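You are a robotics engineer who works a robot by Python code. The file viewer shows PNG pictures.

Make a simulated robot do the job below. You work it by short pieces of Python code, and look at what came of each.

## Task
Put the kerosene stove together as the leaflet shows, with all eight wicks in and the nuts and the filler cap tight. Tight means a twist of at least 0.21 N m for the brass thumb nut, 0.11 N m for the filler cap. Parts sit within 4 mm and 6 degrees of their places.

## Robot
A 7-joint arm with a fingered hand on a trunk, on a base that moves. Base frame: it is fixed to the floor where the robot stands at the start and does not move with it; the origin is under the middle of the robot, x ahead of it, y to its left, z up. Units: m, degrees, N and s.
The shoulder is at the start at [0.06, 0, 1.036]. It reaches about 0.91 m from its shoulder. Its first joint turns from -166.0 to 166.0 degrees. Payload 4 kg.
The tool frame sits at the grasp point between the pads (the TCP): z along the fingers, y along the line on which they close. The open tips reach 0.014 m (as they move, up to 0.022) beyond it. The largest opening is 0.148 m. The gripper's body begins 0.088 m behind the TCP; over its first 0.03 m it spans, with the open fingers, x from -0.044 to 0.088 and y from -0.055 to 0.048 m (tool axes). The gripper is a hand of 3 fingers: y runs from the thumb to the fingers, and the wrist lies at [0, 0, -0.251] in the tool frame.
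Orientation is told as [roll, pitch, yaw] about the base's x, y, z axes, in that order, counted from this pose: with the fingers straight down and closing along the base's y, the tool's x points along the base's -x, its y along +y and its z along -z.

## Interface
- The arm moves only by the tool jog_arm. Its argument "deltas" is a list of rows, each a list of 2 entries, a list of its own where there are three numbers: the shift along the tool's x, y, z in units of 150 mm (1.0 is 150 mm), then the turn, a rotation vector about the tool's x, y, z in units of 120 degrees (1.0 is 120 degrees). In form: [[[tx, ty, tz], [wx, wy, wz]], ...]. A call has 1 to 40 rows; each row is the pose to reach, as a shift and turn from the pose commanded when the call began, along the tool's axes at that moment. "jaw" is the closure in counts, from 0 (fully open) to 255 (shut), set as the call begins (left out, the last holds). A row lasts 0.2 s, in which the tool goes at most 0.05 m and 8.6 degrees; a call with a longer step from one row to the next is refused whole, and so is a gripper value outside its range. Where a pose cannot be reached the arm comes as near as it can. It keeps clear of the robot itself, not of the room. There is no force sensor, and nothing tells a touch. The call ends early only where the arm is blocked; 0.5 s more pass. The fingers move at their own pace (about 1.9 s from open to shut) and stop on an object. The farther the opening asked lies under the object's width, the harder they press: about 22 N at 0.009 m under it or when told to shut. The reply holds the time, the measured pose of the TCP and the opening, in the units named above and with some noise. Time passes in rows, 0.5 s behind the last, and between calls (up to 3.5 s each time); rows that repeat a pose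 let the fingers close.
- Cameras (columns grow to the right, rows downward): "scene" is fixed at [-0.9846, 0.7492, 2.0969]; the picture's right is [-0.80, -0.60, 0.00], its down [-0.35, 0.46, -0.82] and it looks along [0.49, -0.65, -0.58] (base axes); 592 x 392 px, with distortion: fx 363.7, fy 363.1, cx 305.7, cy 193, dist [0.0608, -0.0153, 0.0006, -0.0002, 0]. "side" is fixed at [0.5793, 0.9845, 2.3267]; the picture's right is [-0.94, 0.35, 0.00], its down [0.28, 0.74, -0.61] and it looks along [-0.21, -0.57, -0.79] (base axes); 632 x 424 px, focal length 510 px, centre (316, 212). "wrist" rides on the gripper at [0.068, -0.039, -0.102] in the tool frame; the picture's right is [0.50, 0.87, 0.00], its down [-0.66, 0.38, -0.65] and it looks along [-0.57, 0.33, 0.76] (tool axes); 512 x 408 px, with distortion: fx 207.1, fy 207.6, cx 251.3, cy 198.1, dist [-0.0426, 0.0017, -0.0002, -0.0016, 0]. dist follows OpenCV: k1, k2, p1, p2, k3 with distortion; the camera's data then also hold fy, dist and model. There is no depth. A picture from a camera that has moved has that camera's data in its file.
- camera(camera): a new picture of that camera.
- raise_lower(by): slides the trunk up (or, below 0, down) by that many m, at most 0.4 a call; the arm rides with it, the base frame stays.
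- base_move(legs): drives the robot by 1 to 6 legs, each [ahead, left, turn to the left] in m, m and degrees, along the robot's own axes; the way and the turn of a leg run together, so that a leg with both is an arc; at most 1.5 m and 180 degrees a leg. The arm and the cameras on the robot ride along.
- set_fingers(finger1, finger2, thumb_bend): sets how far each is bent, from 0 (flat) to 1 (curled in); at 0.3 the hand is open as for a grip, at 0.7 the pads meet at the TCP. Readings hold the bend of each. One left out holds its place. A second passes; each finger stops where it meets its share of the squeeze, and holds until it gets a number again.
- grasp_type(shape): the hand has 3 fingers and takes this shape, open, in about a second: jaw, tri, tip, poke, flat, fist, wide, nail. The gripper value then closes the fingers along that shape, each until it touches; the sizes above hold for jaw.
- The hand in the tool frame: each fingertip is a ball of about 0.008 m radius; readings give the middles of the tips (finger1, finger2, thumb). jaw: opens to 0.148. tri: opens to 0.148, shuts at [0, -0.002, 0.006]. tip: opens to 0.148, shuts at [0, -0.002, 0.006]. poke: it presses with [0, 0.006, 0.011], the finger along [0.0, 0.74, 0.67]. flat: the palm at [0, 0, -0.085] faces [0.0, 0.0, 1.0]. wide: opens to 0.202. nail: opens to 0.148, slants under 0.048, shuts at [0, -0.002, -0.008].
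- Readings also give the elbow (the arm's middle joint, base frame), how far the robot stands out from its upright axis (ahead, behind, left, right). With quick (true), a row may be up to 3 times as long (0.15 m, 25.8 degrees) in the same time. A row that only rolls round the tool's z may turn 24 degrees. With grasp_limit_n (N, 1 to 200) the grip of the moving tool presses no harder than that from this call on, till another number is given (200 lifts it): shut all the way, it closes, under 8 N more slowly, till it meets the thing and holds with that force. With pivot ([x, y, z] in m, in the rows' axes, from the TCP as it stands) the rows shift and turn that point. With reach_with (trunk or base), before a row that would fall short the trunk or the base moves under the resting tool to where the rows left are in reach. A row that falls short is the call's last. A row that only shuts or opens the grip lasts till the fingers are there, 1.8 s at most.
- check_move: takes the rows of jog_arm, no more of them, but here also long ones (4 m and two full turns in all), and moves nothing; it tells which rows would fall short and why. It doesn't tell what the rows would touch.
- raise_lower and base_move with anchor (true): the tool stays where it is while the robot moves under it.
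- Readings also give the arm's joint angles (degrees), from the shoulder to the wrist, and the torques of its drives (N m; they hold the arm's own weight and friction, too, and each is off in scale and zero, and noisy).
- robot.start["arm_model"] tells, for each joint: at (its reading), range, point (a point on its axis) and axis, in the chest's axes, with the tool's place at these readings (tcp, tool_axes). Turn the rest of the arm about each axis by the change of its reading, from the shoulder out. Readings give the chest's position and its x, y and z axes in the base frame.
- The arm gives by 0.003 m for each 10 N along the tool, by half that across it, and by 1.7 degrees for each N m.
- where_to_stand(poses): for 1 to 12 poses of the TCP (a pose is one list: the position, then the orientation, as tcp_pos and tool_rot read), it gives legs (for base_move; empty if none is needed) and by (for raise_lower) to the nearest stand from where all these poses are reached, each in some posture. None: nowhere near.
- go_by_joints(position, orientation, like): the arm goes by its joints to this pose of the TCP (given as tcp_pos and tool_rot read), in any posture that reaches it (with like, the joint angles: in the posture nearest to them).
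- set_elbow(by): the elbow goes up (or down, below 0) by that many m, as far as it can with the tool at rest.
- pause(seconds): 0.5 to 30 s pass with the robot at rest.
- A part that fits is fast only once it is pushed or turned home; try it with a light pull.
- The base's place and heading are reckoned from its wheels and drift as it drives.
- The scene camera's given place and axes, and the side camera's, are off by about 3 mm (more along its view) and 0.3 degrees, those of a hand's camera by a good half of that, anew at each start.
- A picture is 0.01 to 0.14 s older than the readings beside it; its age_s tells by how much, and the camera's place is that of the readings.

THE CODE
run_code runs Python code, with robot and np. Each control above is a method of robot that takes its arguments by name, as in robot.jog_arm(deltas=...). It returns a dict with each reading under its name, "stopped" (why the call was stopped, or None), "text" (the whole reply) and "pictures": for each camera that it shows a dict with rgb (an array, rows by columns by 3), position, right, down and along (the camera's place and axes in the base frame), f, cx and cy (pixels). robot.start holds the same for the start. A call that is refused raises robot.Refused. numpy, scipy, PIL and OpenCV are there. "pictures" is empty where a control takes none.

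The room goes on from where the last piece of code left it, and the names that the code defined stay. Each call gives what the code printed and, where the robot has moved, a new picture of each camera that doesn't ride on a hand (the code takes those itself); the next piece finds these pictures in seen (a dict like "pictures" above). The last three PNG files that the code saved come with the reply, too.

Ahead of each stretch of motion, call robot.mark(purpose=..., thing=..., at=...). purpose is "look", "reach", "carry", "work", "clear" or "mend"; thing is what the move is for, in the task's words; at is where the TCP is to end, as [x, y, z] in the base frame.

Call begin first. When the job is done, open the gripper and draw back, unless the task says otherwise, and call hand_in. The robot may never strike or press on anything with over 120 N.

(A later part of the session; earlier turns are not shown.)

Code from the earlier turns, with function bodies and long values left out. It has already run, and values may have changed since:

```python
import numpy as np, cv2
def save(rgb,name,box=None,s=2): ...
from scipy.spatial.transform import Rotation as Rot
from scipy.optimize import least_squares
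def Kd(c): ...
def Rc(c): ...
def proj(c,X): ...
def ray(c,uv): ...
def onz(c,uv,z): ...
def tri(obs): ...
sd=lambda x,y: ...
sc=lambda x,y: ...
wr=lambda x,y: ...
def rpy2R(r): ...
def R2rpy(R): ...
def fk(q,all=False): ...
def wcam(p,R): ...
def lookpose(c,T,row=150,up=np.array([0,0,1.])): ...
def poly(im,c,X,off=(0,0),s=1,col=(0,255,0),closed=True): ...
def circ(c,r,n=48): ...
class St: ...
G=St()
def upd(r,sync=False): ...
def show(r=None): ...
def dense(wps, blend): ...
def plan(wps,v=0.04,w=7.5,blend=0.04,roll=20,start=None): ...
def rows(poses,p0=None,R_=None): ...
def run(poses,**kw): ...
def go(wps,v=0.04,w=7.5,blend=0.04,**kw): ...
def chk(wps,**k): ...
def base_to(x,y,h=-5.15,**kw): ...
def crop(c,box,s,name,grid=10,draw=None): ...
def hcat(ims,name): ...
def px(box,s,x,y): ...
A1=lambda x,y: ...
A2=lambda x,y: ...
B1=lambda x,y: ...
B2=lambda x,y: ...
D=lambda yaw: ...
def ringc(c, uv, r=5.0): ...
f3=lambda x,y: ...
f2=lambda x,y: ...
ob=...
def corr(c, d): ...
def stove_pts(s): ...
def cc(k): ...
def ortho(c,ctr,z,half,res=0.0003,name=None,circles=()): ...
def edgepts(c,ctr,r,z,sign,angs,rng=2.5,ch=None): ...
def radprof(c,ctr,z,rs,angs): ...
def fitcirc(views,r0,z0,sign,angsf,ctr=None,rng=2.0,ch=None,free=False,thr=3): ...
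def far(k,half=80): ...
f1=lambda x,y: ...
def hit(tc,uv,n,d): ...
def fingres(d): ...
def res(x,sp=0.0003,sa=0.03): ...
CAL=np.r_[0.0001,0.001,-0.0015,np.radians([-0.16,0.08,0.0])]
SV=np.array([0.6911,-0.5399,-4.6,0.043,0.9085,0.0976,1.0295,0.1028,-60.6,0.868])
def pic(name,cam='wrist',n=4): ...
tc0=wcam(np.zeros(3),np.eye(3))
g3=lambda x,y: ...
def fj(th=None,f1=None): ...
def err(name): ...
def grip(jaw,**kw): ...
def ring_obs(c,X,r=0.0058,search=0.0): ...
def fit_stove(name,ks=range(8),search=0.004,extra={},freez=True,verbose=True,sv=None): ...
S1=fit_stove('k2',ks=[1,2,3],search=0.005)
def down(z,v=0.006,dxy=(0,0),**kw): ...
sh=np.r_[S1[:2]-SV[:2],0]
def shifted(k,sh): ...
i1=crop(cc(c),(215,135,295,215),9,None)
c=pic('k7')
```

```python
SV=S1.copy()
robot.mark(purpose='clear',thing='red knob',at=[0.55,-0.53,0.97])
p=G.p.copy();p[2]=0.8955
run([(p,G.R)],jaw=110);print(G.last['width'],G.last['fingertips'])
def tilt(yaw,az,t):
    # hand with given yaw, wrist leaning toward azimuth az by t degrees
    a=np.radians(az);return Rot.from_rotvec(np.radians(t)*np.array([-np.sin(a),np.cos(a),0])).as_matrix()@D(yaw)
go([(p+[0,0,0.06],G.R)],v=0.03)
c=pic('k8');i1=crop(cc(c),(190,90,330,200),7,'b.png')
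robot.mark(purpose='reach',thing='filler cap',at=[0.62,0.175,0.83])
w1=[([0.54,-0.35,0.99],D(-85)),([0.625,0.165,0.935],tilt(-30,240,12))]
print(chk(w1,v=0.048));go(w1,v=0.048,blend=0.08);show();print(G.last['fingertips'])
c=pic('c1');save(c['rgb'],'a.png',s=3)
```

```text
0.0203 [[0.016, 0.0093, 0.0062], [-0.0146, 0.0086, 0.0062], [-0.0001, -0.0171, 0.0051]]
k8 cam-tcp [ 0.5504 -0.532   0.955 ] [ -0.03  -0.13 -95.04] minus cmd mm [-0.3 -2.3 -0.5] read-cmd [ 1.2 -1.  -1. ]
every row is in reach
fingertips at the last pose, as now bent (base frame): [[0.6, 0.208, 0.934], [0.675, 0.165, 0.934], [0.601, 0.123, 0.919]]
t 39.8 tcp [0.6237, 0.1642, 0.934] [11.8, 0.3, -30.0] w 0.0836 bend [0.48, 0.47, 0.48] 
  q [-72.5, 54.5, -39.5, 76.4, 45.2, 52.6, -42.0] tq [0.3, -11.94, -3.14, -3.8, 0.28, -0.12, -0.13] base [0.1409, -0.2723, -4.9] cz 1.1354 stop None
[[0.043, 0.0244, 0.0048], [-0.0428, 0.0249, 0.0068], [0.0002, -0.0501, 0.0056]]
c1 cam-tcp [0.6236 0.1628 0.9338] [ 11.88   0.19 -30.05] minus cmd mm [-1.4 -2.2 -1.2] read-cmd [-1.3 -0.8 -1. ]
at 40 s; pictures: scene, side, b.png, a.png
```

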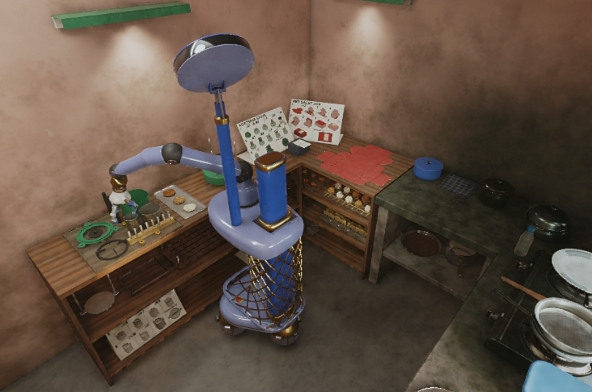

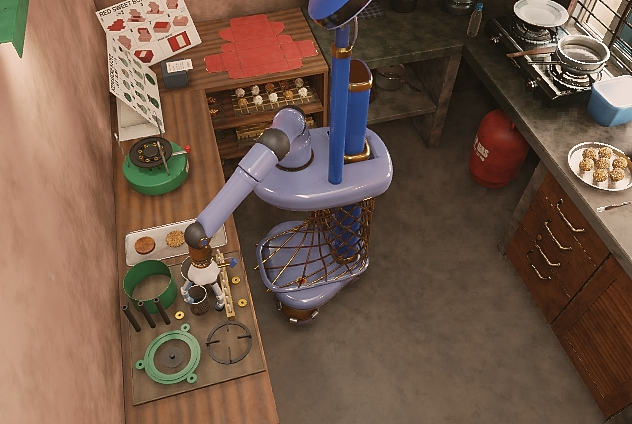

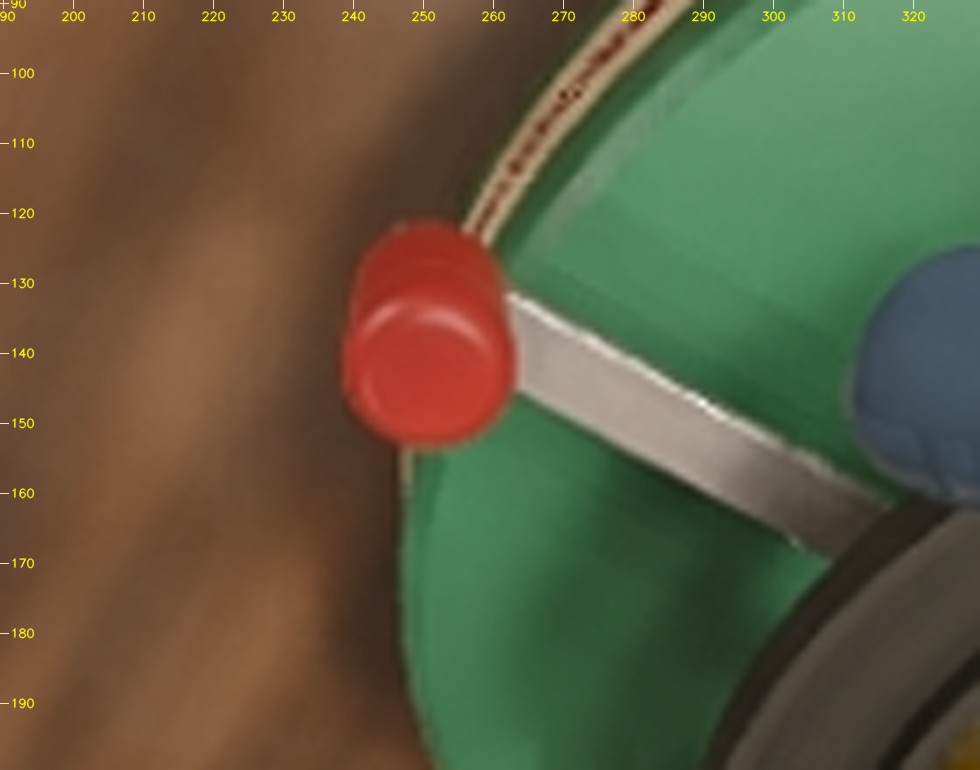

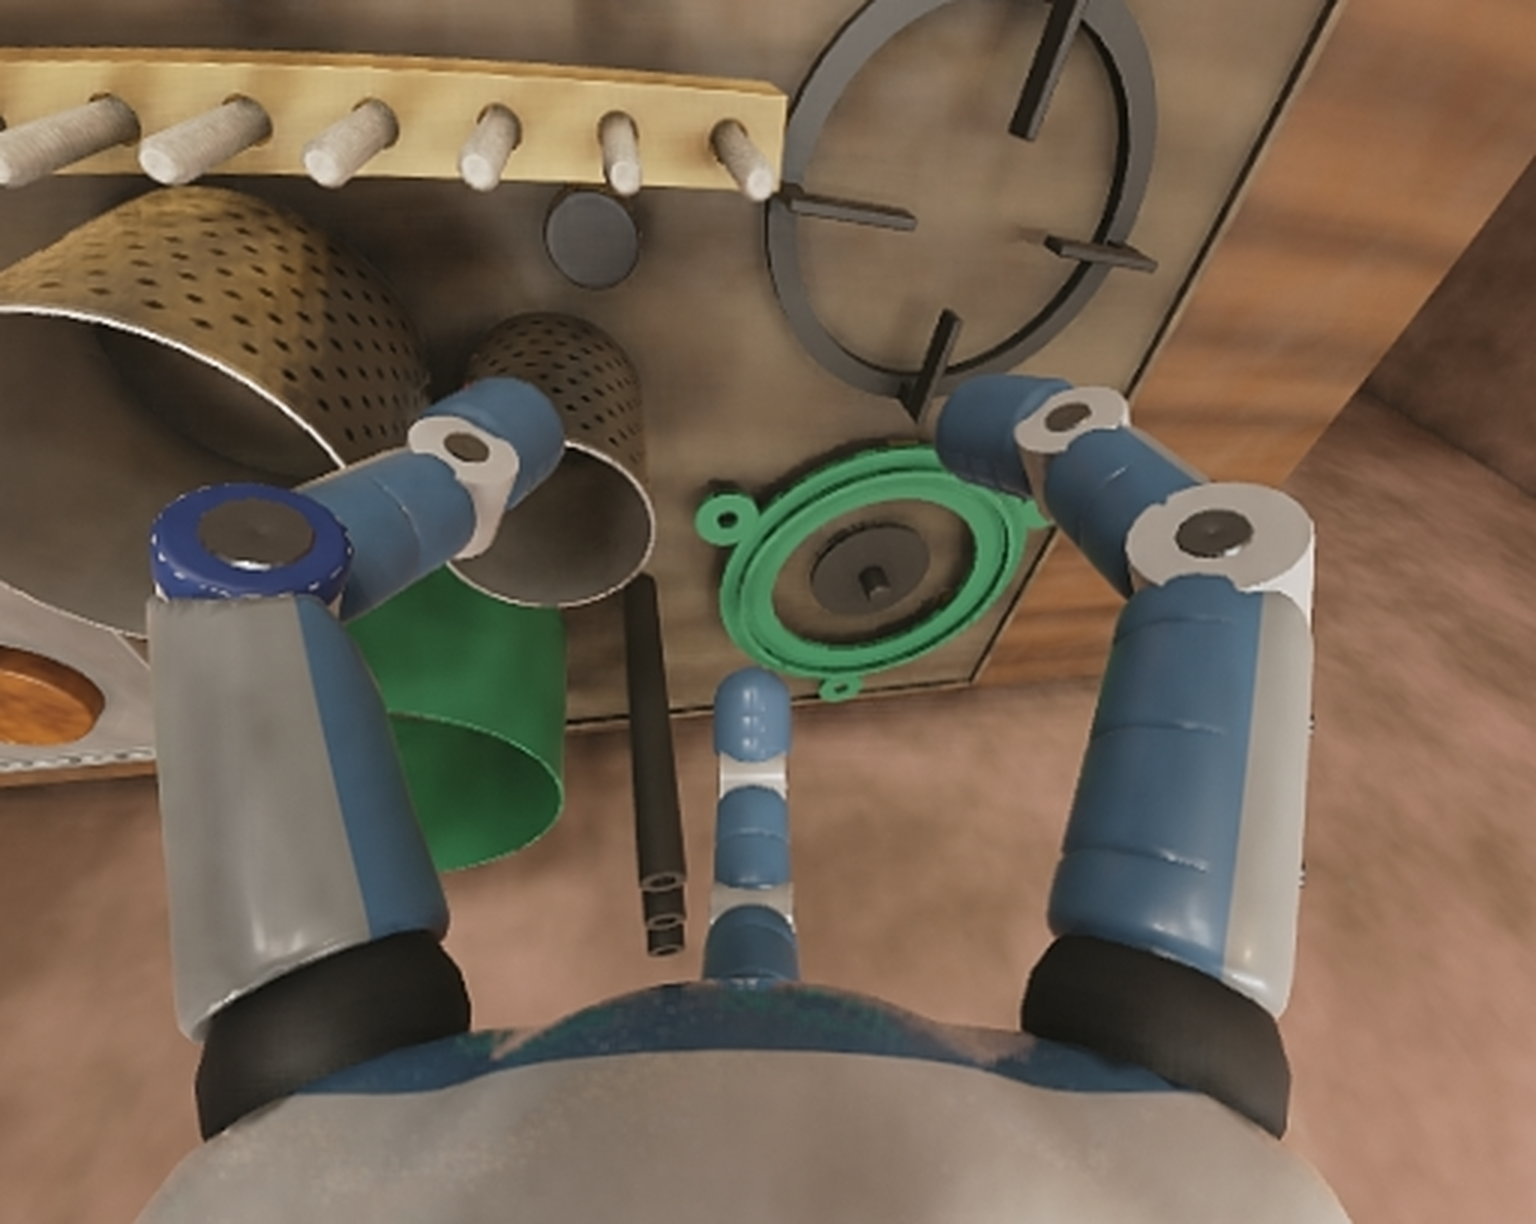

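```python
hcat([crop(cc('c1'),(90,20,275,105),8,None)],'a.png')
hcat([crop(cc('p2'),(255,120,320,210),8,None),crop(cc('p3'),(260,190,345,275),8,None)],'b.png')
hcat([crop(cc('p2'),(325,40,370,100),8,None),crop(cc('p3'),(360,50,445,145),8,None)],'c.png')
```

```text
at 40 s; pictures: a.png, b.png, c.png
```

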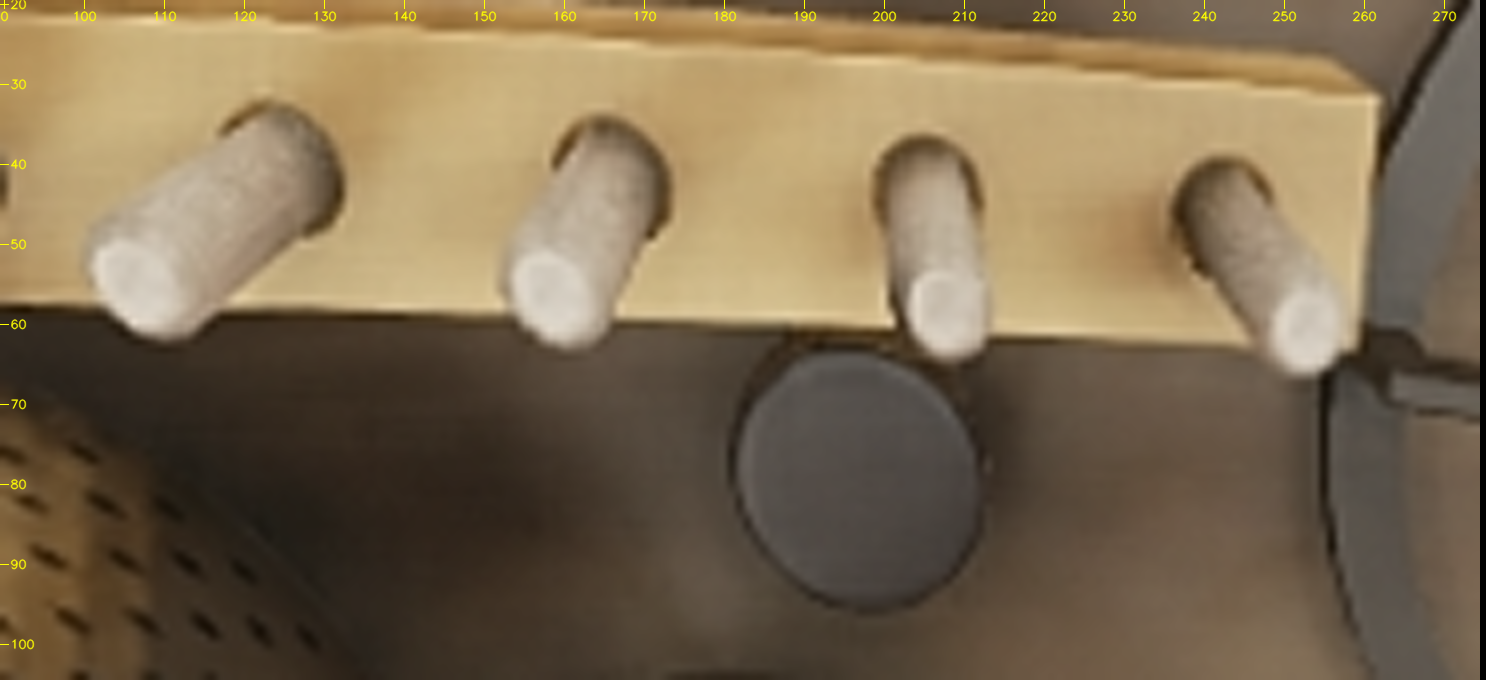

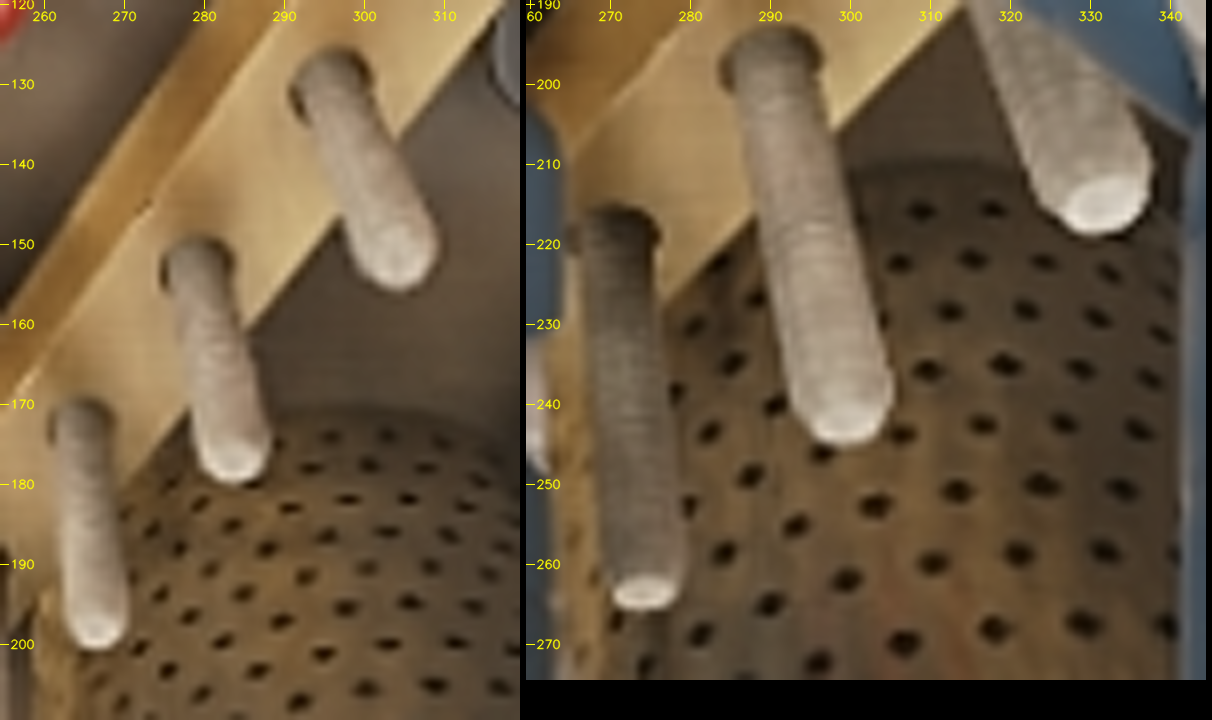

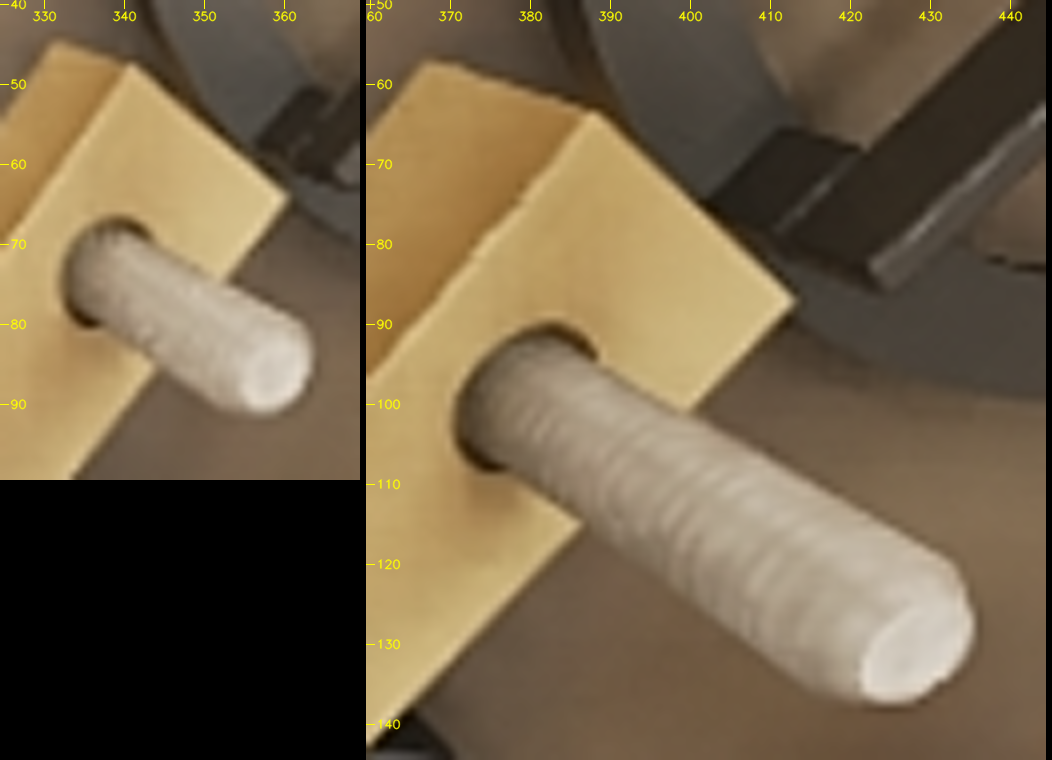

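```python
qa=lambda x,y:px((90,20),8,x,y);qb=lambda x,y:px((255,120),8,x,y);qc=lambda x,y:px((260,190),8,x-526,y);qd=lambda x,y:px((325,40),8,x,y);qe=lambda x,y:px((360,50),8,x-366,y)
OB={'c1':{'w4':qa(135,282),'w5':qa(550,293),'w6':qa(946,310),'w7':qa(1305,328),'rA':qa(1382,95),'rB':qa(1359,351),'rAb':qa(1331,57),'cap':qa(858,478),'w3':g3(163,159),'ear1':g3(727,519)},
'p2':{'w5':qb(399,263),'w4':qb(233,462),'w3':qb(96,634),'w7':qd(273,372),'rA':qd(131,62),'rB':qd(291,199),'rAb':qd(56,41),'cap':(329.3,122.2),'w0':g3(687,734),'w1':g3(719,694),'w2':g3(757,649),'rC':g3(661,667),'mat':g3(552,610),'n2':(277.3,74.7),'n1':(238.3,151.8),'ear1':g3(1298,414)},
'p3':{'w5':qc(1104,204),'w4':qc(845,427),'w3':qc(645,592),'w7':qe(917,649),'rA':qe(596,111),'rB':qe(798,300),'rAb':qe(430,59),'n2':(290.8,98.8),'n1':(236.6,192.6),'mat':g3(511,733),'ear1':g3(1461,530)},
'p1':{'w0':g3(766,341),'w1':g3(811,260),'w2':g3(865,166),'w3':g3(930,55),'rC':g3(724,325),'mat':g3(592,268)}}
def fused(c):
    # mean of the picture's pose and the readings' pose
    if 'read' not in c: return c
    p1,R1=c['tool'];p2=np.array(c['read']['tcp_pos']);R2=rpy2R(c['read']['tool_rot'])
    R_=Rot.from_matrix([R1,R2]).mean().as_matrix();e=dict(c);w=wcam((p1+p2)/2,R_)
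    for k in('position','right','down','along'): e[k]=w[k]
    return e
def BA(OB,ob):
    vs=list(ob)+list(OB);names=sorted({j for k in OB for j in OB[k]})
    X0=np.array([tri([(cc(k),OB[k][j]) for k in OB if j in OB[k]])[0] for j in names]);nP=len(names)*3
    cams={k:fused(G.pics[k]) for k in vs}
    def res(x):
        o=stove_pts(x[6:16]);o['pin']=x[16:19];Pt=dict(zip(names,x[19:19+nP].reshape(-1,3)));e=x[19+nP:].reshape(-1,6);r=[]
        for i,k in enumerate(vs):
            c=corr(corr(cams[k],x[:6]),e[i])
            if k in ob:
                js=list(ob[k]);r.append(((proj(c,[o[j] for j in js])-[ob[k][j] for j in js])/np.array([((0.2 if k=='s1' else 0.1) if j[0]=='t' else 0.4) for j in js])[:,None]).ravel())
            else:
                js=list(OB[k]);r.append(((proj(c,[Pt[j] for j in js])-[OB[k][j] for j in js])/0.3).ravel())
        return np.r_[np.concatenate(r),fingres(x[:6]),x[:3]/0.002,x[3:6]/np.radians(0.2),(e[:,:3]/0.0005).ravel(),(e[:,3:]/np.radians(0.08)).ravel()]
    x0=np.r_[CAL,0.6911,-0.5399,SV[2:],0.554,-0.528,0.889,X0.ravel(),np.zeros(6*len(vs))]
    s=least_squares(res,x0,x_scale='jac',loss='soft_l1');x=s.x;sg=np.sqrt(np.diag(np.linalg.inv(s.jac.T@s.jac)))
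    print('cost',2*s.cost,len(s.fun)-len(x));print('cal',x[:3]*1000,np.degrees(x[3:6]),'+-',sg[:3]*1000,np.degrees(sg[3:6]));print('stove',x[6:19])
    tcx=corr(tc0,x[:6]);print('cam in tool',tcx['position'],'radial',np.hypot(*tcx['position'][:2]))
    return x,dict(zip(names,x[19:19+nP].reshape(-1,3)))
x,PTS=BA(OB,ob)
for k,v in PTS.items(): print(k,v)
```

```text
code33:28: RuntimeWarning: invalid value encountered in sqrt
  s=least_squares(res,x0,x_scale='jac',loss='soft_l1');x=s.x;sg=np.sqrt(np.diag(np.linalg.inv(s.jac.T@s.jac)))
cost 70.02167501746135 114
cal [ 0.4444  1.3903 -1.8098] [-0.0976  0.0299  0.0165] +- [0.3291 1.5417 1.2904] [0.0914 0.0812 0.0762]
stove [  0.6911  -0.5397  -4.6367   0.043    0.9084   0.0975   1.0298   0.1028 -60.6047   0.8684   0.5538  -0.5281   0.8894]
cam in tool [ 0.0681 -0.0388 -0.1051] radial 0.07839994285913829
cap [0.6004 0.1345 0.8015]
ear1 [0.7199 0.1761 0.8075]
mat [ 0.4816 -0.0627  0.7948]
n1 [0.5235 0.0587 0.8039]
n2 [0.525  0.1512 0.8051]
rA [0.5607 0.1944 0.8193]
rAb [0.5605 0.1943 0.7927]
rB [0.5845 0.1926 0.8194]
rC [ 0.5418 -0.0537  0.8183]
w0 [ 0.5538 -0.0379  0.8657]
w1 [ 0.5558 -0.0071  0.8659]
w2 [0.5581 0.024  0.8667]
w3 [0.5605 0.0553 0.8669]
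w4 [0.5638 0.0845 0.8661]
w5 [0.5665 0.1155 0.8657]
w6 [0.3044 0.1394 2.1094]
w7 [0.5713 0.1777 0.8662]
at 40 s; pictures: none, as the robot has not moved
```

```python
CAL=x[:6].copy();tc=corr(tc0,CAL)
def cc(k):
    c=G.pics[k] if isinstance(k,str) else k
    return corr(fused(c),CAL) if c['f']<250 else c
al=np.arange(0,360,6)
print('cap',fitcirc(['c1','p2'],0.0148,0.802,-1,al,ctr=(0.6004,0.1345),free=True,rng=1.5,thr=2))
print('inner',fitcirc(['c1','p1','p2','p3'],0.033,0.875,0,al,ctr=(0.659,0.110),free=True,rng=4,thr=12))
print('outer',fitcirc(['c1','p1','p2','p3'],0.053,0.882,0,al,ctr=(0.6337,0.0149),free=True,rng=3,thr=12))
c=cc('c1')
print('support outer',[onz(c,g3(*u),0.797) for u in [(768,240),(1156,130),(910,397)]])
print('prong',tri([(c,g3(785,197)),(cc('p2'),g3(1097,190)),(cc('p3'),qe(877,280))]),tri([(c,g3(914,220)),(cc('p2'),g3(1225,38)),(cc('p3'),g3(1480,42))]))
fj([(85.7,177.3),g3(467,447)],[g3(1215,533),g3(1068,416)])
fj([(148.5,185),(212.5,171.8)],[(343,186),(296,160.2)])
fj([(118.5,179),(187,161)],[(364.5,181.5),(313.7,154)])
fj([(85.5,177.5),(98.9,123.4)],[(412,177.3),(397.4,124.3)])
ortho(c,(0.64,0.17),0.797,0.11,0.00025,'a.png',circles=[(0.6004,0.1345,0.0148),(0.659,0.110,0.033)]);
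```

```text
cap (np.float64(0.014331378376618081), np.float64(0.7996584013621962), array([0.6021, 0.1342]), np.float64(0.17569922766702378))
inner (np.float64(0.03269017328025639), np.float64(0.8766965004393793), array([0.66  , 0.1099]), np.float64(0.3627477779573861))
outer (np.float64(0.05307592566806267), np.float64(0.8820610912536822), array([0.6341, 0.0149]), np.float64(0.5374471621836796))
support outer [array([0.6057, 0.1941, 0.797 ]), array([0.5735, 0.333 , 0.797 ]), array([0.6716, 0.2591, 0.797 ])]
prong (array([0.5866, 0.195 , 0.8217]), [array([1.2, 0.2]), array([ 0.2, -0. ]), array([-2.1,  1.5])]) (array([0.5952, 0.2386, 0.8165]), [array([ 0. , -0.4]), array([ 0.9, -0.1]), array([-1. ,  0.5])])
thumb r 0.0654 z -0.0529
thumb r 0.0542 z -0.0208
f1 r 0.0638 z -0.0518
f1 r 0.0609 z -0.0171
thumb r 0.0483 z -0.0458
thumb r 0.0266 z -0.0189
f1 r 0.0460 z -0.0449
f1 r 0.0323 z -0.0126
thumb r 0.0575 z -0.0484
thumb r 0.0396 z -0.0194
f1 r 0.0530 z -0.0468
f1 r 0.0414 z -0.0143
thumb r 0.0654 z -0.0530
thumb r 0.0780 z -0.0207
f1 r 0.0654 z -0.0529
f1 r 0.0773 z -0.0206
at 40 s; pictures: a.png
```

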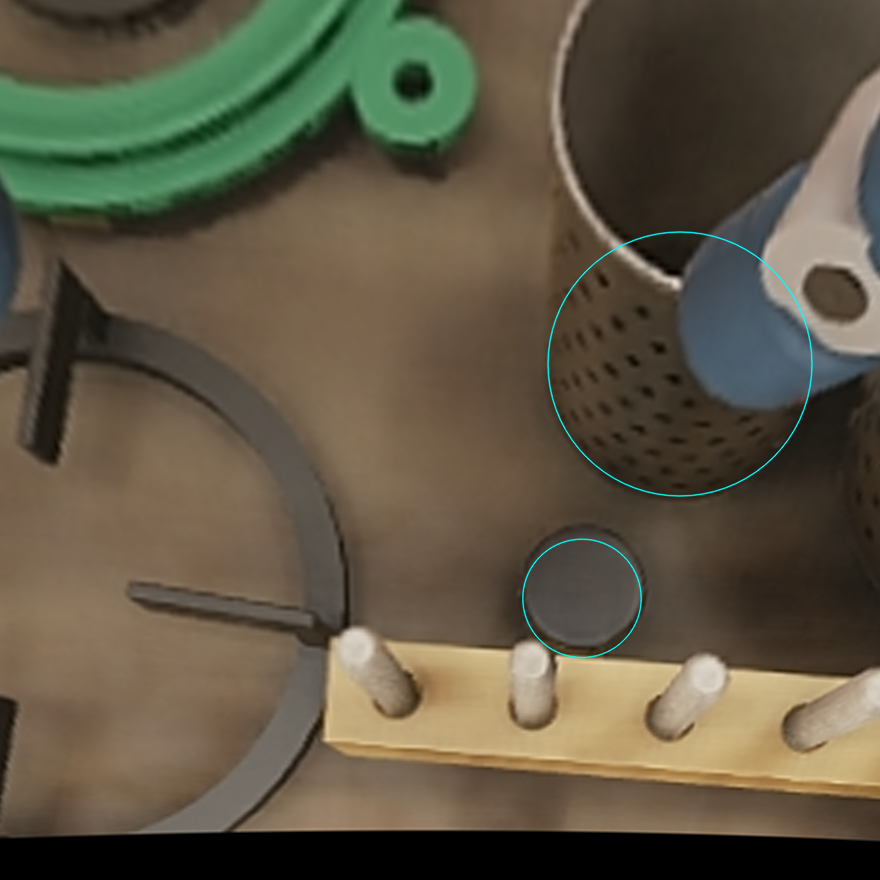

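```python
FT={'f':np.array([[0.008,0.041,-0.044,0.026,-0.0125],[0.015,0.046,-0.0449,0.0323,-0.0126],[0.025,0.053,-0.0468,0.0414,-0.0143],[0.05,0.0638,-0.0518,0.0609,-0.0171],[0.082,0.0654,-0.0529,0.0773,-0.0206]]),
    't':np.array([[0.008,0.042,-0.0445,0.019,-0.0185],[0.015,0.0483,-0.0458,0.0266,-0.0189],[0.0243,0.0575,-0.0484,0.0396,-0.0194],[0.05,0.0654,-0.0529,0.0542,-0.0208],[0.082,0.0654,-0.053,0.078,-0.0207]])}
FD={'f1':np.array([.866,.5,0]),'f2':np.array([-.866,.5,0]),'th':np.array([0,-1.,0])}
def handpts(r):
    r=r if hasattr(r,'__len__') else [r]*3
    Pn=[];Rd=[];Nm=[]
    for (k,e),rt in zip(FD.items(),r):
        Tb=FT['t' if k=='th' else 'f'];m=[np.interp(rt,Tb[:,0],Tb[:,i]) for i in range(1,5)]
        J=np.array([[0.035,-0.0976,0.0135],[m[0],m[1],0.0118],[m[2],m[3],0.0095],[rt,0.006,0.0082]])
        for i in range(3):
            for t in np.linspace(0,1,9):
                q=J[i]*(1-t)+J[i+1]*t;Pn.append(e*q[0]+[0,0,q[1]]);Rd.append(q[2]);Nm.append(k+'-'+'pmd'[i])
    for z in (-0.1,-0.11,-0.12,-0.13):
        for a in np.radians(np.arange(0,360,20)): Pn.append([0.033*np.cos(a),0.033*np.sin(a),z]);Rd.append(0.014);Nm.append('body')
    for z in np.arange(-0.15,-0.27,-0.02): Pn.append([0,0,z]);Rd.append(0.042);Nm.append('wrist')
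    Pn.append([0.074,-0.0425,-0.112]);Rd.append(0.014);Nm.append('cam')
    for t in (.33,.66): Pn.append(np.array([0.074,-0.0425,-0.115])*t+np.array([0.035,-0.02,-0.135])*(1-t));Rd.append(0.008);Nm.append('cam')
    return np.array(Pn),np.array(Rd),Nm
def sd_ring(X,c,r0,r1,z0,z1):
    rr=np.hypot(X[:,0]-c[0],X[:,1]-c[1]);a=np.maximum(r0-rr,rr-r1) if r0>0 else rr-r1;b=np.maximum(z0-X[:,2],X[:,2]-z1)
    return np.hypot(np.maximum(a,0),np.maximum(b,0))+np.minimum(np.maximum(a,b),0)
def sd_box(X,c,h,yaw):
    q=np.abs((X-c)@Rot.from_euler('z',yaw,degrees=True).as_matrix())-h
    return np.linalg.norm(np.maximum(q,0),axis=1)+np.minimum(q.max(1),0)
def sd_seg(X,a,b,r):
    a=np.array(a);b=np.array(b);t=np.clip((X-a)@(b-a)/((b-a)@(b-a)),0,1);return np.linalg.norm(X-a-t[:,None]*(b-a),axis=1)-r
WK=[PTS['w0']+(PTS['w7']-PTS['w0'])*i/7 for i in range(8)]
MAT=0.7925
OBS={'rack':lambda X:sd_box(X,np.array([0.5632,0.0695,0.806]),np.array([0.012,0.1245,0.0135]),-4.4),
 'inner':lambda X:sd_ring(X,(0.660,0.110),0.031,0.0335,MAT,0.877),'outer':lambda X:sd_ring(X,(0.634,0.015),0.051,0.054,MAT,0.882),
 'supring':lambda X:sd_ring(X,(0.601,0.265),0.061,0.0715,MAT,0.798),
 'prong1':lambda X:sd_seg(X,(0.5866,0.195,0.816),(0.5952,0.2386,0.811),0.006),'prong2':lambda X:sd_seg(X,(0.672,0.252,0.816),(0.628,0.26,0.811),0.006),
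 'topring':lambda X:sd_ring(X,(0.777,0.255),0.055,0.089,MAT,0.809),'ear':lambda X:sd_ring(X,(0.720,0.176),0,0.015,MAT,0.809),
 'mat':lambda X:X[:,2]-MAT}
for i in range(8): OBS['wick%d'%i]=(lambda w:lambda X:sd_ring(X,w,0,0.0043,0.81,0.8665))(WK[i])
def clear(p,R,r,obs,n=3,skip=()):
    Pn,Rd,Nm=handpts(r);X=p+Pn@R.T;o=[]
    for k,f in obs.items():
        if k in skip: continue
        d=f(X)-Rd;i=d.argmin();o.append((round(float(d[i])*1000,1),k,Nm[i]))
    return sorted(o)[:n]
capP=np.array([0.601,0.1344,0.802])
for yaw in (-30,-20,-12):
  for az,t in ((240,12),(250,14),(270,14)):
    R_=tilt(yaw,az,t);o=[]
    for tp in ([0.600,0.131,0.809],[0.620,0.160,0.809],[0.647,0.176,0.809]):
        p_=np.array(tp)-R_@[0,-0.05,0.006];o.append(clear(p_,R_,0.05,OBS,1,('mat',))[0])
    print(yaw,az,t,o,p_,np.hypot(*((p_-0.251*R_[:,2])[:2]-[0.2007,-0.2774])).round(3))
print('grip')
for cp in ([0.645,0.178],[0.655,0.183],[0.66,0.19]):
  for yaw in (-50,-40,-30,-20,-10):
    R_=tilt(yaw,yaw-90,0);p_=np.r_[cp,MAT+0.0078]-R_@[0,0.008,0.006]
    print(cp,yaw,clear(p_,R_,0.031,OBS,2,('mat',)),np.hypot(*((p_-0.251*R_[:,2])[:2]-[0.2007,-0.2774])).round(3))
```

```text
-30 240 12 [(-0.3, 'prong1', 'f1-d'), (7.8, 'prong2', 'f1-d'), (-1.8, 'prong2', 'f1-d')] [0.6708 0.2173 0.8253] 0.632
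-30 250 14 [(3.1, 'prong1', 'f1-d'), (10.5, 'topring', 'f2-d'), (1.8, 'inner', 'th-p')] [0.671  0.2166 0.8267] 0.627
-30 270 14 [(4.6, 'prong1', 'f1-d'), (5.3, 'inner', 'th-p'), (-1.3, 'inner', 'th-p')] [0.672  0.2166 0.8253] 0.64
-20 240 12 [(-3.4, 'prong1', 'f1-d'), (1.6, 'prong1', 'f1-d'), (-2.8, 'prong2', 'f1-d')] [0.6629 0.221  0.8251] 0.629
-20 250 14 [(0.3, 'prong1', 'f1-d'), (4.8, 'prong1', 'f1-d'), (-0.4, 'inner', 'th-p')] [0.6631 0.2202 0.8269] 0.624
-20 270 14 [(2.2, 'prong1', 'f1-d'), (4.2, 'inner', 'th-p'), (-3.4, 'inner', 'th-p')] [0.6641 0.2201 0.8262] 0.637
-12 240 12 [(4.1, 'prong1', 'f1-d'), (-3.5, 'prong1', 'f1-d'), (-0.8, 'prong2', 'f1-d')] [0.6563 0.2229 0.8248] 0.626
-12 250 14 [(6.0, 'prong1', 'f1-d'), (0.7, 'prong1', 'f1-d'), (-1.9, 'inner', 'th-p')] [0.6564 0.2222 0.8268] 0.62
-12 270 14 [(7.4, 'prong1', 'f1-d'), (2.8, 'inner', 'th-p'), (-4.8, 'inner', 'th-p')] [0.6574 0.222  0.8267] 0.633
grip
[0.645, 0.178] -50 [(-5.9, 'supring', 'f1-d'), (6.0, 'inner', 'f2-p')] 0.628
[0.645, 0.178] -40 [(-5.9, 'supring', 'f1-d'), (10.7, 'inner', 'th-p')] 0.628
[0.645, 0.178] -30 [(-5.9, 'supring', 'f1-d'), (1.3, 'inner', 'th-p')] 0.628
[0.645, 0.178] -20 [(-8.6, 'inner', 'th-p'), (-4.9, 'supring', 'f1-d')] 0.629
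[0.645, 0.178] -10 [(-9.9, 'inner', 'th-d'), (-2.0, 'supring', 'f1-d')] 0.63
[0.655, 0.183] -50 [(-5.9, 'supring', 'f1-d'), (10.6, 'ear', 'f2-d')] 0.639
[0.655, 0.183] -40 [(-5.9, 'supring', 'f1-d'), (4.9, 'inner', 'th-p')] 0.639
[0.655, 0.183] -30 [(-5.9, 'supring', 'f1-d'), (-5.0, 'inner', 'th-p')] 0.639
[0.655, 0.183] -20 [(-12.3, 'inner', 'th-p'), (-5.5, 'supring', 'f1-d')] 0.64
[0.655, 0.183] -10 [(-9.6, 'inner', 'th-d'), (-3.4, 'supring', 'f1-d')] 0.64
[0.66, 0.19] -50 [(-5.9, 'supring', 'f1-d'), (4.7, 'ear', 'f2-d')] 0.647
[0.66, 0.19] -40 [(-5.9, 'supring', 'f1-d'), (1.8, 'ear', 'f2-d')] 0.647
[0.66, 0.19] -30 [(-5.9, 'supring', 'f1-d'), (-5.3, 'inner', 'th-p')] 0.648
[0.66, 0.19] -20 [(-13.6, 'inner', 'th-p'), (-5.9, 'supring', 'f1-d')] 0.648
[0.66, 0.19] -10 [(-10.4, 'inner', 'th-d'), (-5.9, 'supring', 'f1-d')] 0.649
at 40 s; pictures: none, as the robot has not moved
```

```python
def pinch_pose(cp,zt,idle,az,tau,half=0.021):
    # idle finger points to azimuth az; tau>0: wrist leans toward the idle finger
    off={'th':-90,'f1':150,'f2':30}[idle];R_=tilt(az-off,az,tau);r=half/0.866
    pt=-FD[idle]*r*0.5+[0,0,0.006]
    return np.r_[cp[:2],zt]-R_@pt,R_
best=[]
for idle in ('th','f2'):
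  for az in range(0,360,6):
    for tau in range(-50,16,5):
        p_,R_=pinch_pose(capP,MAT+0.008,idle,az,tau,0.0235)
        for ri in (0.028,0.05,0.082):
            r=[0.0285]*3;r[list(FD).index(idle)]=ri
            o=clear(p_,R_,r,OBS,1,('mat',))[0];m=clear(p_,R_,r,{'m':OBS['mat']},1)[0][0]
            if m>-1: best.append((o,idle,az,tau,ri))
best.sort(key=lambda b:-b[0][0])
for b_ in best[:8]: print(b_)
best=[]
for cx in np.arange(0.605,0.67,0.005):
  for cy in np.arange(0.145,0.2,0.005):
    for yaw in range(-100,30,6):
        R_=D(yaw);p_=np.r_[cx,cy,MAT+0.0078]-R_@[0,0.006,0.006]
        best.append((clear(p_,R_,0.0285,OBS,1,('mat',))[0],round(cx,3),round(cy,3),yaw))
best.sort(key=lambda b:-b[0][0])
for b_ in best[:12]: print(b_)
```

```text
((9.9, 'rack', 'f2-d'), 'th', 168, 0, 0.05)
((9.9, 'rack', 'f2-d'), 'th', 168, 0, 0.082)
((9.9, 'rack', 'f1-d'), 'f2', 168, 0, 0.05)
((9.9, 'rack', 'f1-d'), 'f2', 168, 0, 0.082)
((9.3, 'outer', 'f2-p'), 'th', 174, 0, 0.05)
((9.3, 'outer', 'f2-p'), 'th', 174, 0, 0.082)
((9.3, 'outer', 'f1-p'), 'f2', 174, 0, 0.05)
((9.3, 'outer', 'f1-p'), 'f2', 174, 0, 0.082)
((9.9, 'inner', 'f2-p'), np.float64(0.67), np.float64(0.175), -64)
((9.0, 'inner', 'f2-p'), np.float64(0.67), np.float64(0.18), -70)
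((8.2, 'inner', 'f2-p'), np.float64(0.67), np.float64(0.185), -76)
((7.5, 'ear', 'f2-d'), np.float64(0.67), np.float64(0.18), -64)
((7.1, 'supring', 'f1-d'), np.float64(0.67), np.float64(0.185), -70)
((6.6, 'inner', 'th-p'), np.float64(0.67), np.float64(0.17), -64)
((6.5, 'prong2', 'f1-m'), np.float64(0.67), np.float64(0.19), -76)
((6.4, 'inner', 'f2-p'), np.float64(0.655), np.float64(0.15), -100)
((6.3, 'inner', 'f2-p'), np.float64(0.665), np.float64(0.175), -64)
((6.1, 'wick7', 'th-p'), np.float64(0.65), np.float64(0.15), -100)
((5.9, 'supring', 'f1-d'), np.float64(0.665), np.float64(0.175), -58)
((5.6, 'supring', 'f1-d'), np.float64(0.635), np.float64(0.2), -40)
at 40 s; pictures: none, as the robot has not moved
```

```python
OBS['nut1']=lambda X:sd_ring(X,PTS['n1'],0,0.0145,MAT,0.805);OBS['nut2']=lambda X:sd_ring(X,PTS['n2'],0,0.0145,MAT,0.805)
for az in range(168,200,4):
    p_,R_=pinch_pose(capP,MAT+0.008,'th',az,0,0.0217)
    print(az,[min(clear(p_+[0,0,dz],R_,[0.031,0.031,ri],OBS,1,('mat',))[0] for dz in (0,0.01,0.03,0.05,0.07)) for ri in (0.045,0.05,0.06,0.082)])
```

```text
168 [(-3.8, 'nut2', 'th-d'), (-8.1, 'nut2', 'th-d'), (-12.7, 'nut2', 'th-d'), (-6.6, 'nut2', 'th-d')]
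172 [(-3.1, 'nut2', 'th-d'), (-7.1, 'nut2', 'th-d'), (-12.7, 'nut2', 'th-d'), (-5.3, 'nut2', 'th-d')]
176 [(-1.5, 'nut2', 'th-d'), (-4.8, 'nut2', 'th-d'), (-10.4, 'nut2', 'th-d'), (-2.5, 'nut2', 'th-d')]
180 [(1.0, 'nut2', 'th-d'), (-1.8, 'nut2', 'th-d'), (-5.8, 'nut2', 'th-d'), (1.5, 'nut2', 'th-d')]
184 [(1.0, 'inner', 'f2-p'), (1.0, 'inner', 'f2-p'), (-0.7, 'nut2', 'th-d'), (1.0, 'inner', 'f2-p')]
188 [(-2.5, 'inner', 'f2-p'), (-2.5, 'inner', 'f2-p'), (-2.5, 'inner', 'f2-p'), (-2.5, 'inner', 'f2-p')]
192 [(-6.0, 'inner', 'f2-p'), (-6.0, 'inner', 'f2-p'), (-6.0, 'inner', 'f2-p'), (-6.0, 'inner', 'f2-p')]
196 [(-9.6, 'inner', 'f2-p'), (-9.6, 'inner', 'f2-p'), (-9.6, 'inner', 'f2-p'), (-9.6, 'inner', 'f2-p')]
at 40 s; pictures: none, as the robot has not moved
```

```python
FT['t']=np.vstack([FT['t'][:5],[0.109,0.077,-0.062,0.098,-0.036]])
pc,Rcap=pinch_pose(capP,MAT+0.008,'th',173,8,0.0217);print(pc,R2rpy(Rcap))
robot.mark(purpose='reach',thing='filler cap',at=pc.tolist())
e=np.array([-0.001,-0.0015,-0.001])
go([(pc+[0,0,0.105]-e,Rcap)],w=8.2)
r=upd(robot.grasp_type(shape='wide'));print(r['bend'],r['fingertips'])
r=upd(robot.set_fingers(finger1=0.58,finger2=0.58));print(r['bend'],r['fingertips'],r['shape'],r['width'])
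c=pic('c2');save(c['rgb'],'a.png',s=3)
```

```text
[0.5879 0.136  0.8047] [  8.   0. -97.]
[0.06, 0.06, 0.25] [[0.0945, 0.054, -0.011], [-0.0937, 0.0537, -0.0107], [-0.0001, -0.1066, -0.0105]]
[0.41, 0.41, 0.0] [[0.054, 0.0295, 0.0104], [-0.0535, 0.0301, 0.0101], [0.0005, -0.1107, -0.0142]] fingers 0.1376
c2 cam-tcp [0.5876 0.1372 0.9108] [  8.05   0.06 -96.92] minus cmd mm [-1.3 -0.3  0.1] read-cmd [-0.9 -0.1  0.4]
at 44 s; pictures: scene, side, a.png
```

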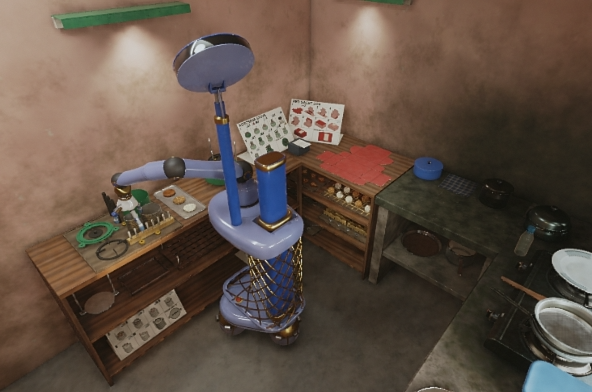

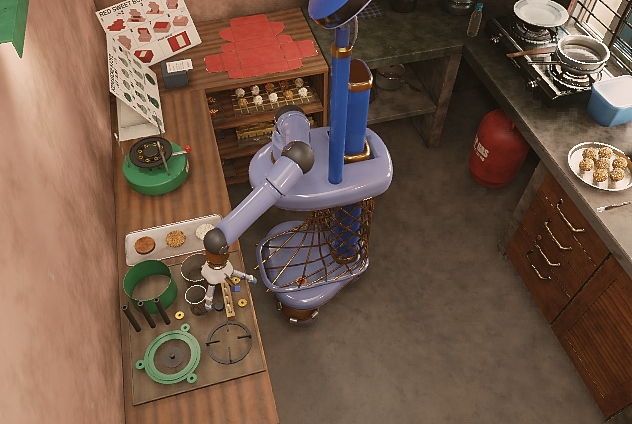

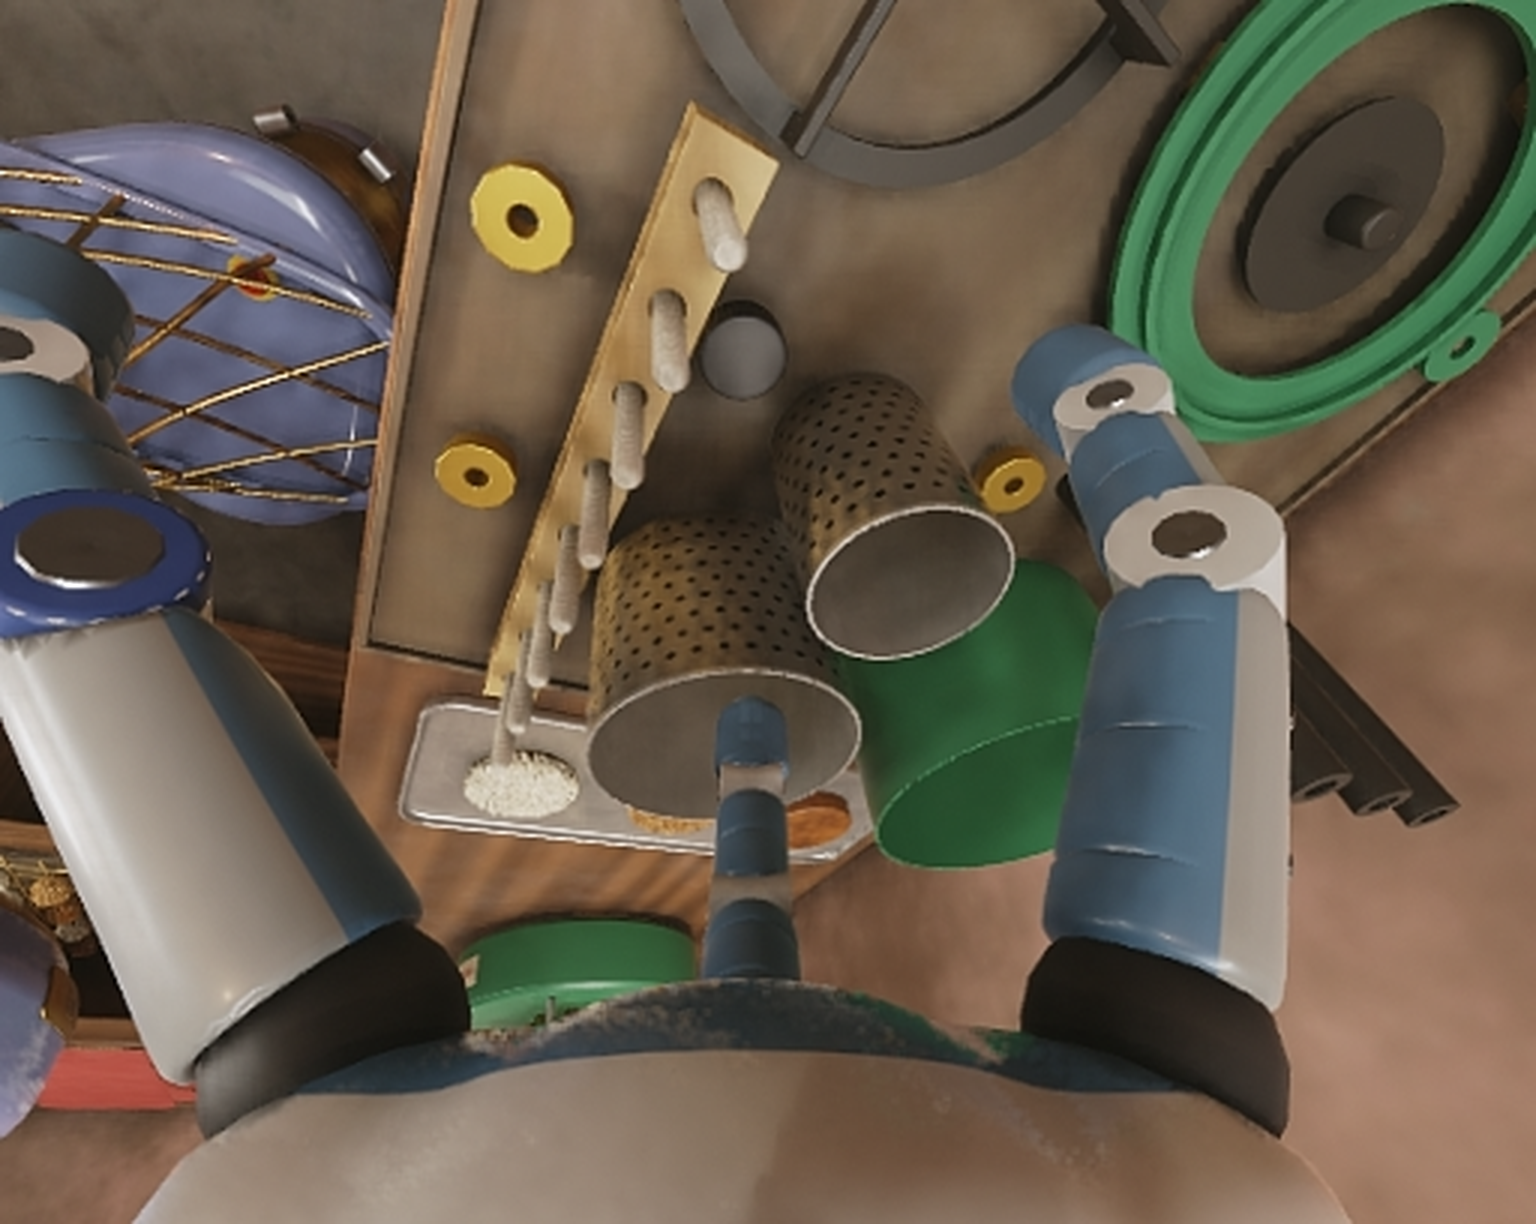

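```python
c=pic('c2b');hcat([crop(cc(c),(225,90,275,145),12,None),crop(cc(c),(180,100,420,280),4,None)],'a.png')
print('cap',fitcirc(['c1','c2','p2'],0.0145,0.802,-1,al,ctr=(0.601,0.1345),free=True,rng=1.5,thr=2))
```

```text
c2b cam-tcp [0.5876 0.1372 0.9108] [  8.05   0.06 -96.92] minus cmd mm [-1.3 -0.3  0.1] read-cmd [-0.9 -0.1  0.4]
cap (np.float64(0.01424770917648393), np.float64(0.8021683084551278), array([0.6005, 0.1345]), np.float64(0.2920001095809482))
at 44 s; pictures: a.png
```

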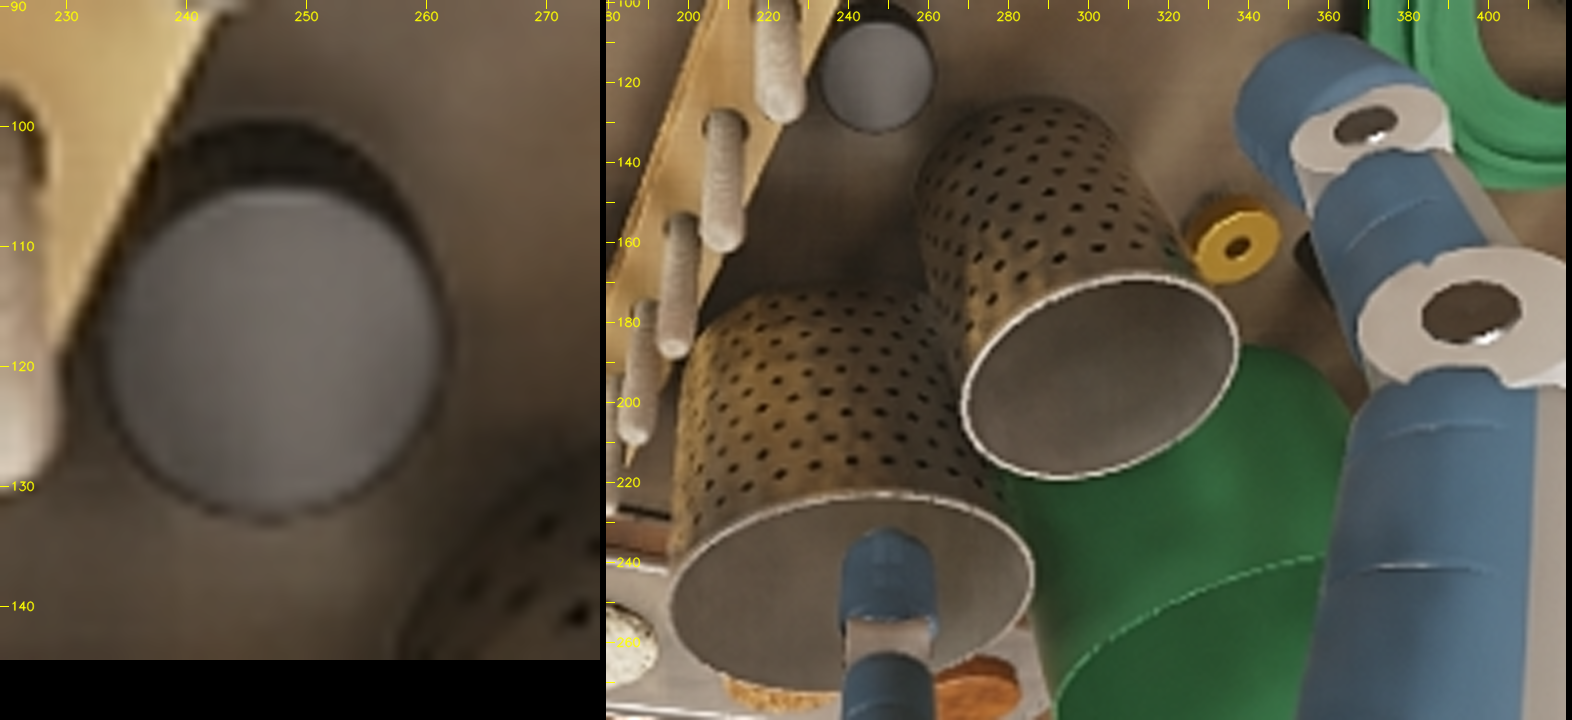

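```python
capP=np.array([0.6005,0.1345,0.803])
r=go([(G.p+[0,0,-0.015],G.R)],v=0.008);print(r['clock'],r['bend'],r['fingertips'])
c=pic('c3');crop(cc(c),(100,70,420,290),4,'a.png');
```

```text
45.4 [0.53, 0.54, 0.0] [[0.0328, 0.0184, 0.009], [-0.0321, 0.0188, 0.0092], [0.0005, -0.1107, -0.0142]]
c3 cam-tcp [0.5867 0.1381 0.8966] [  8.01   0.03 -97.04] minus cmd mm [-2.1  0.5  0.9] read-cmd [-1.  -0.9 -1.3]
at 45 s; pictures: scene, side, a.png
```

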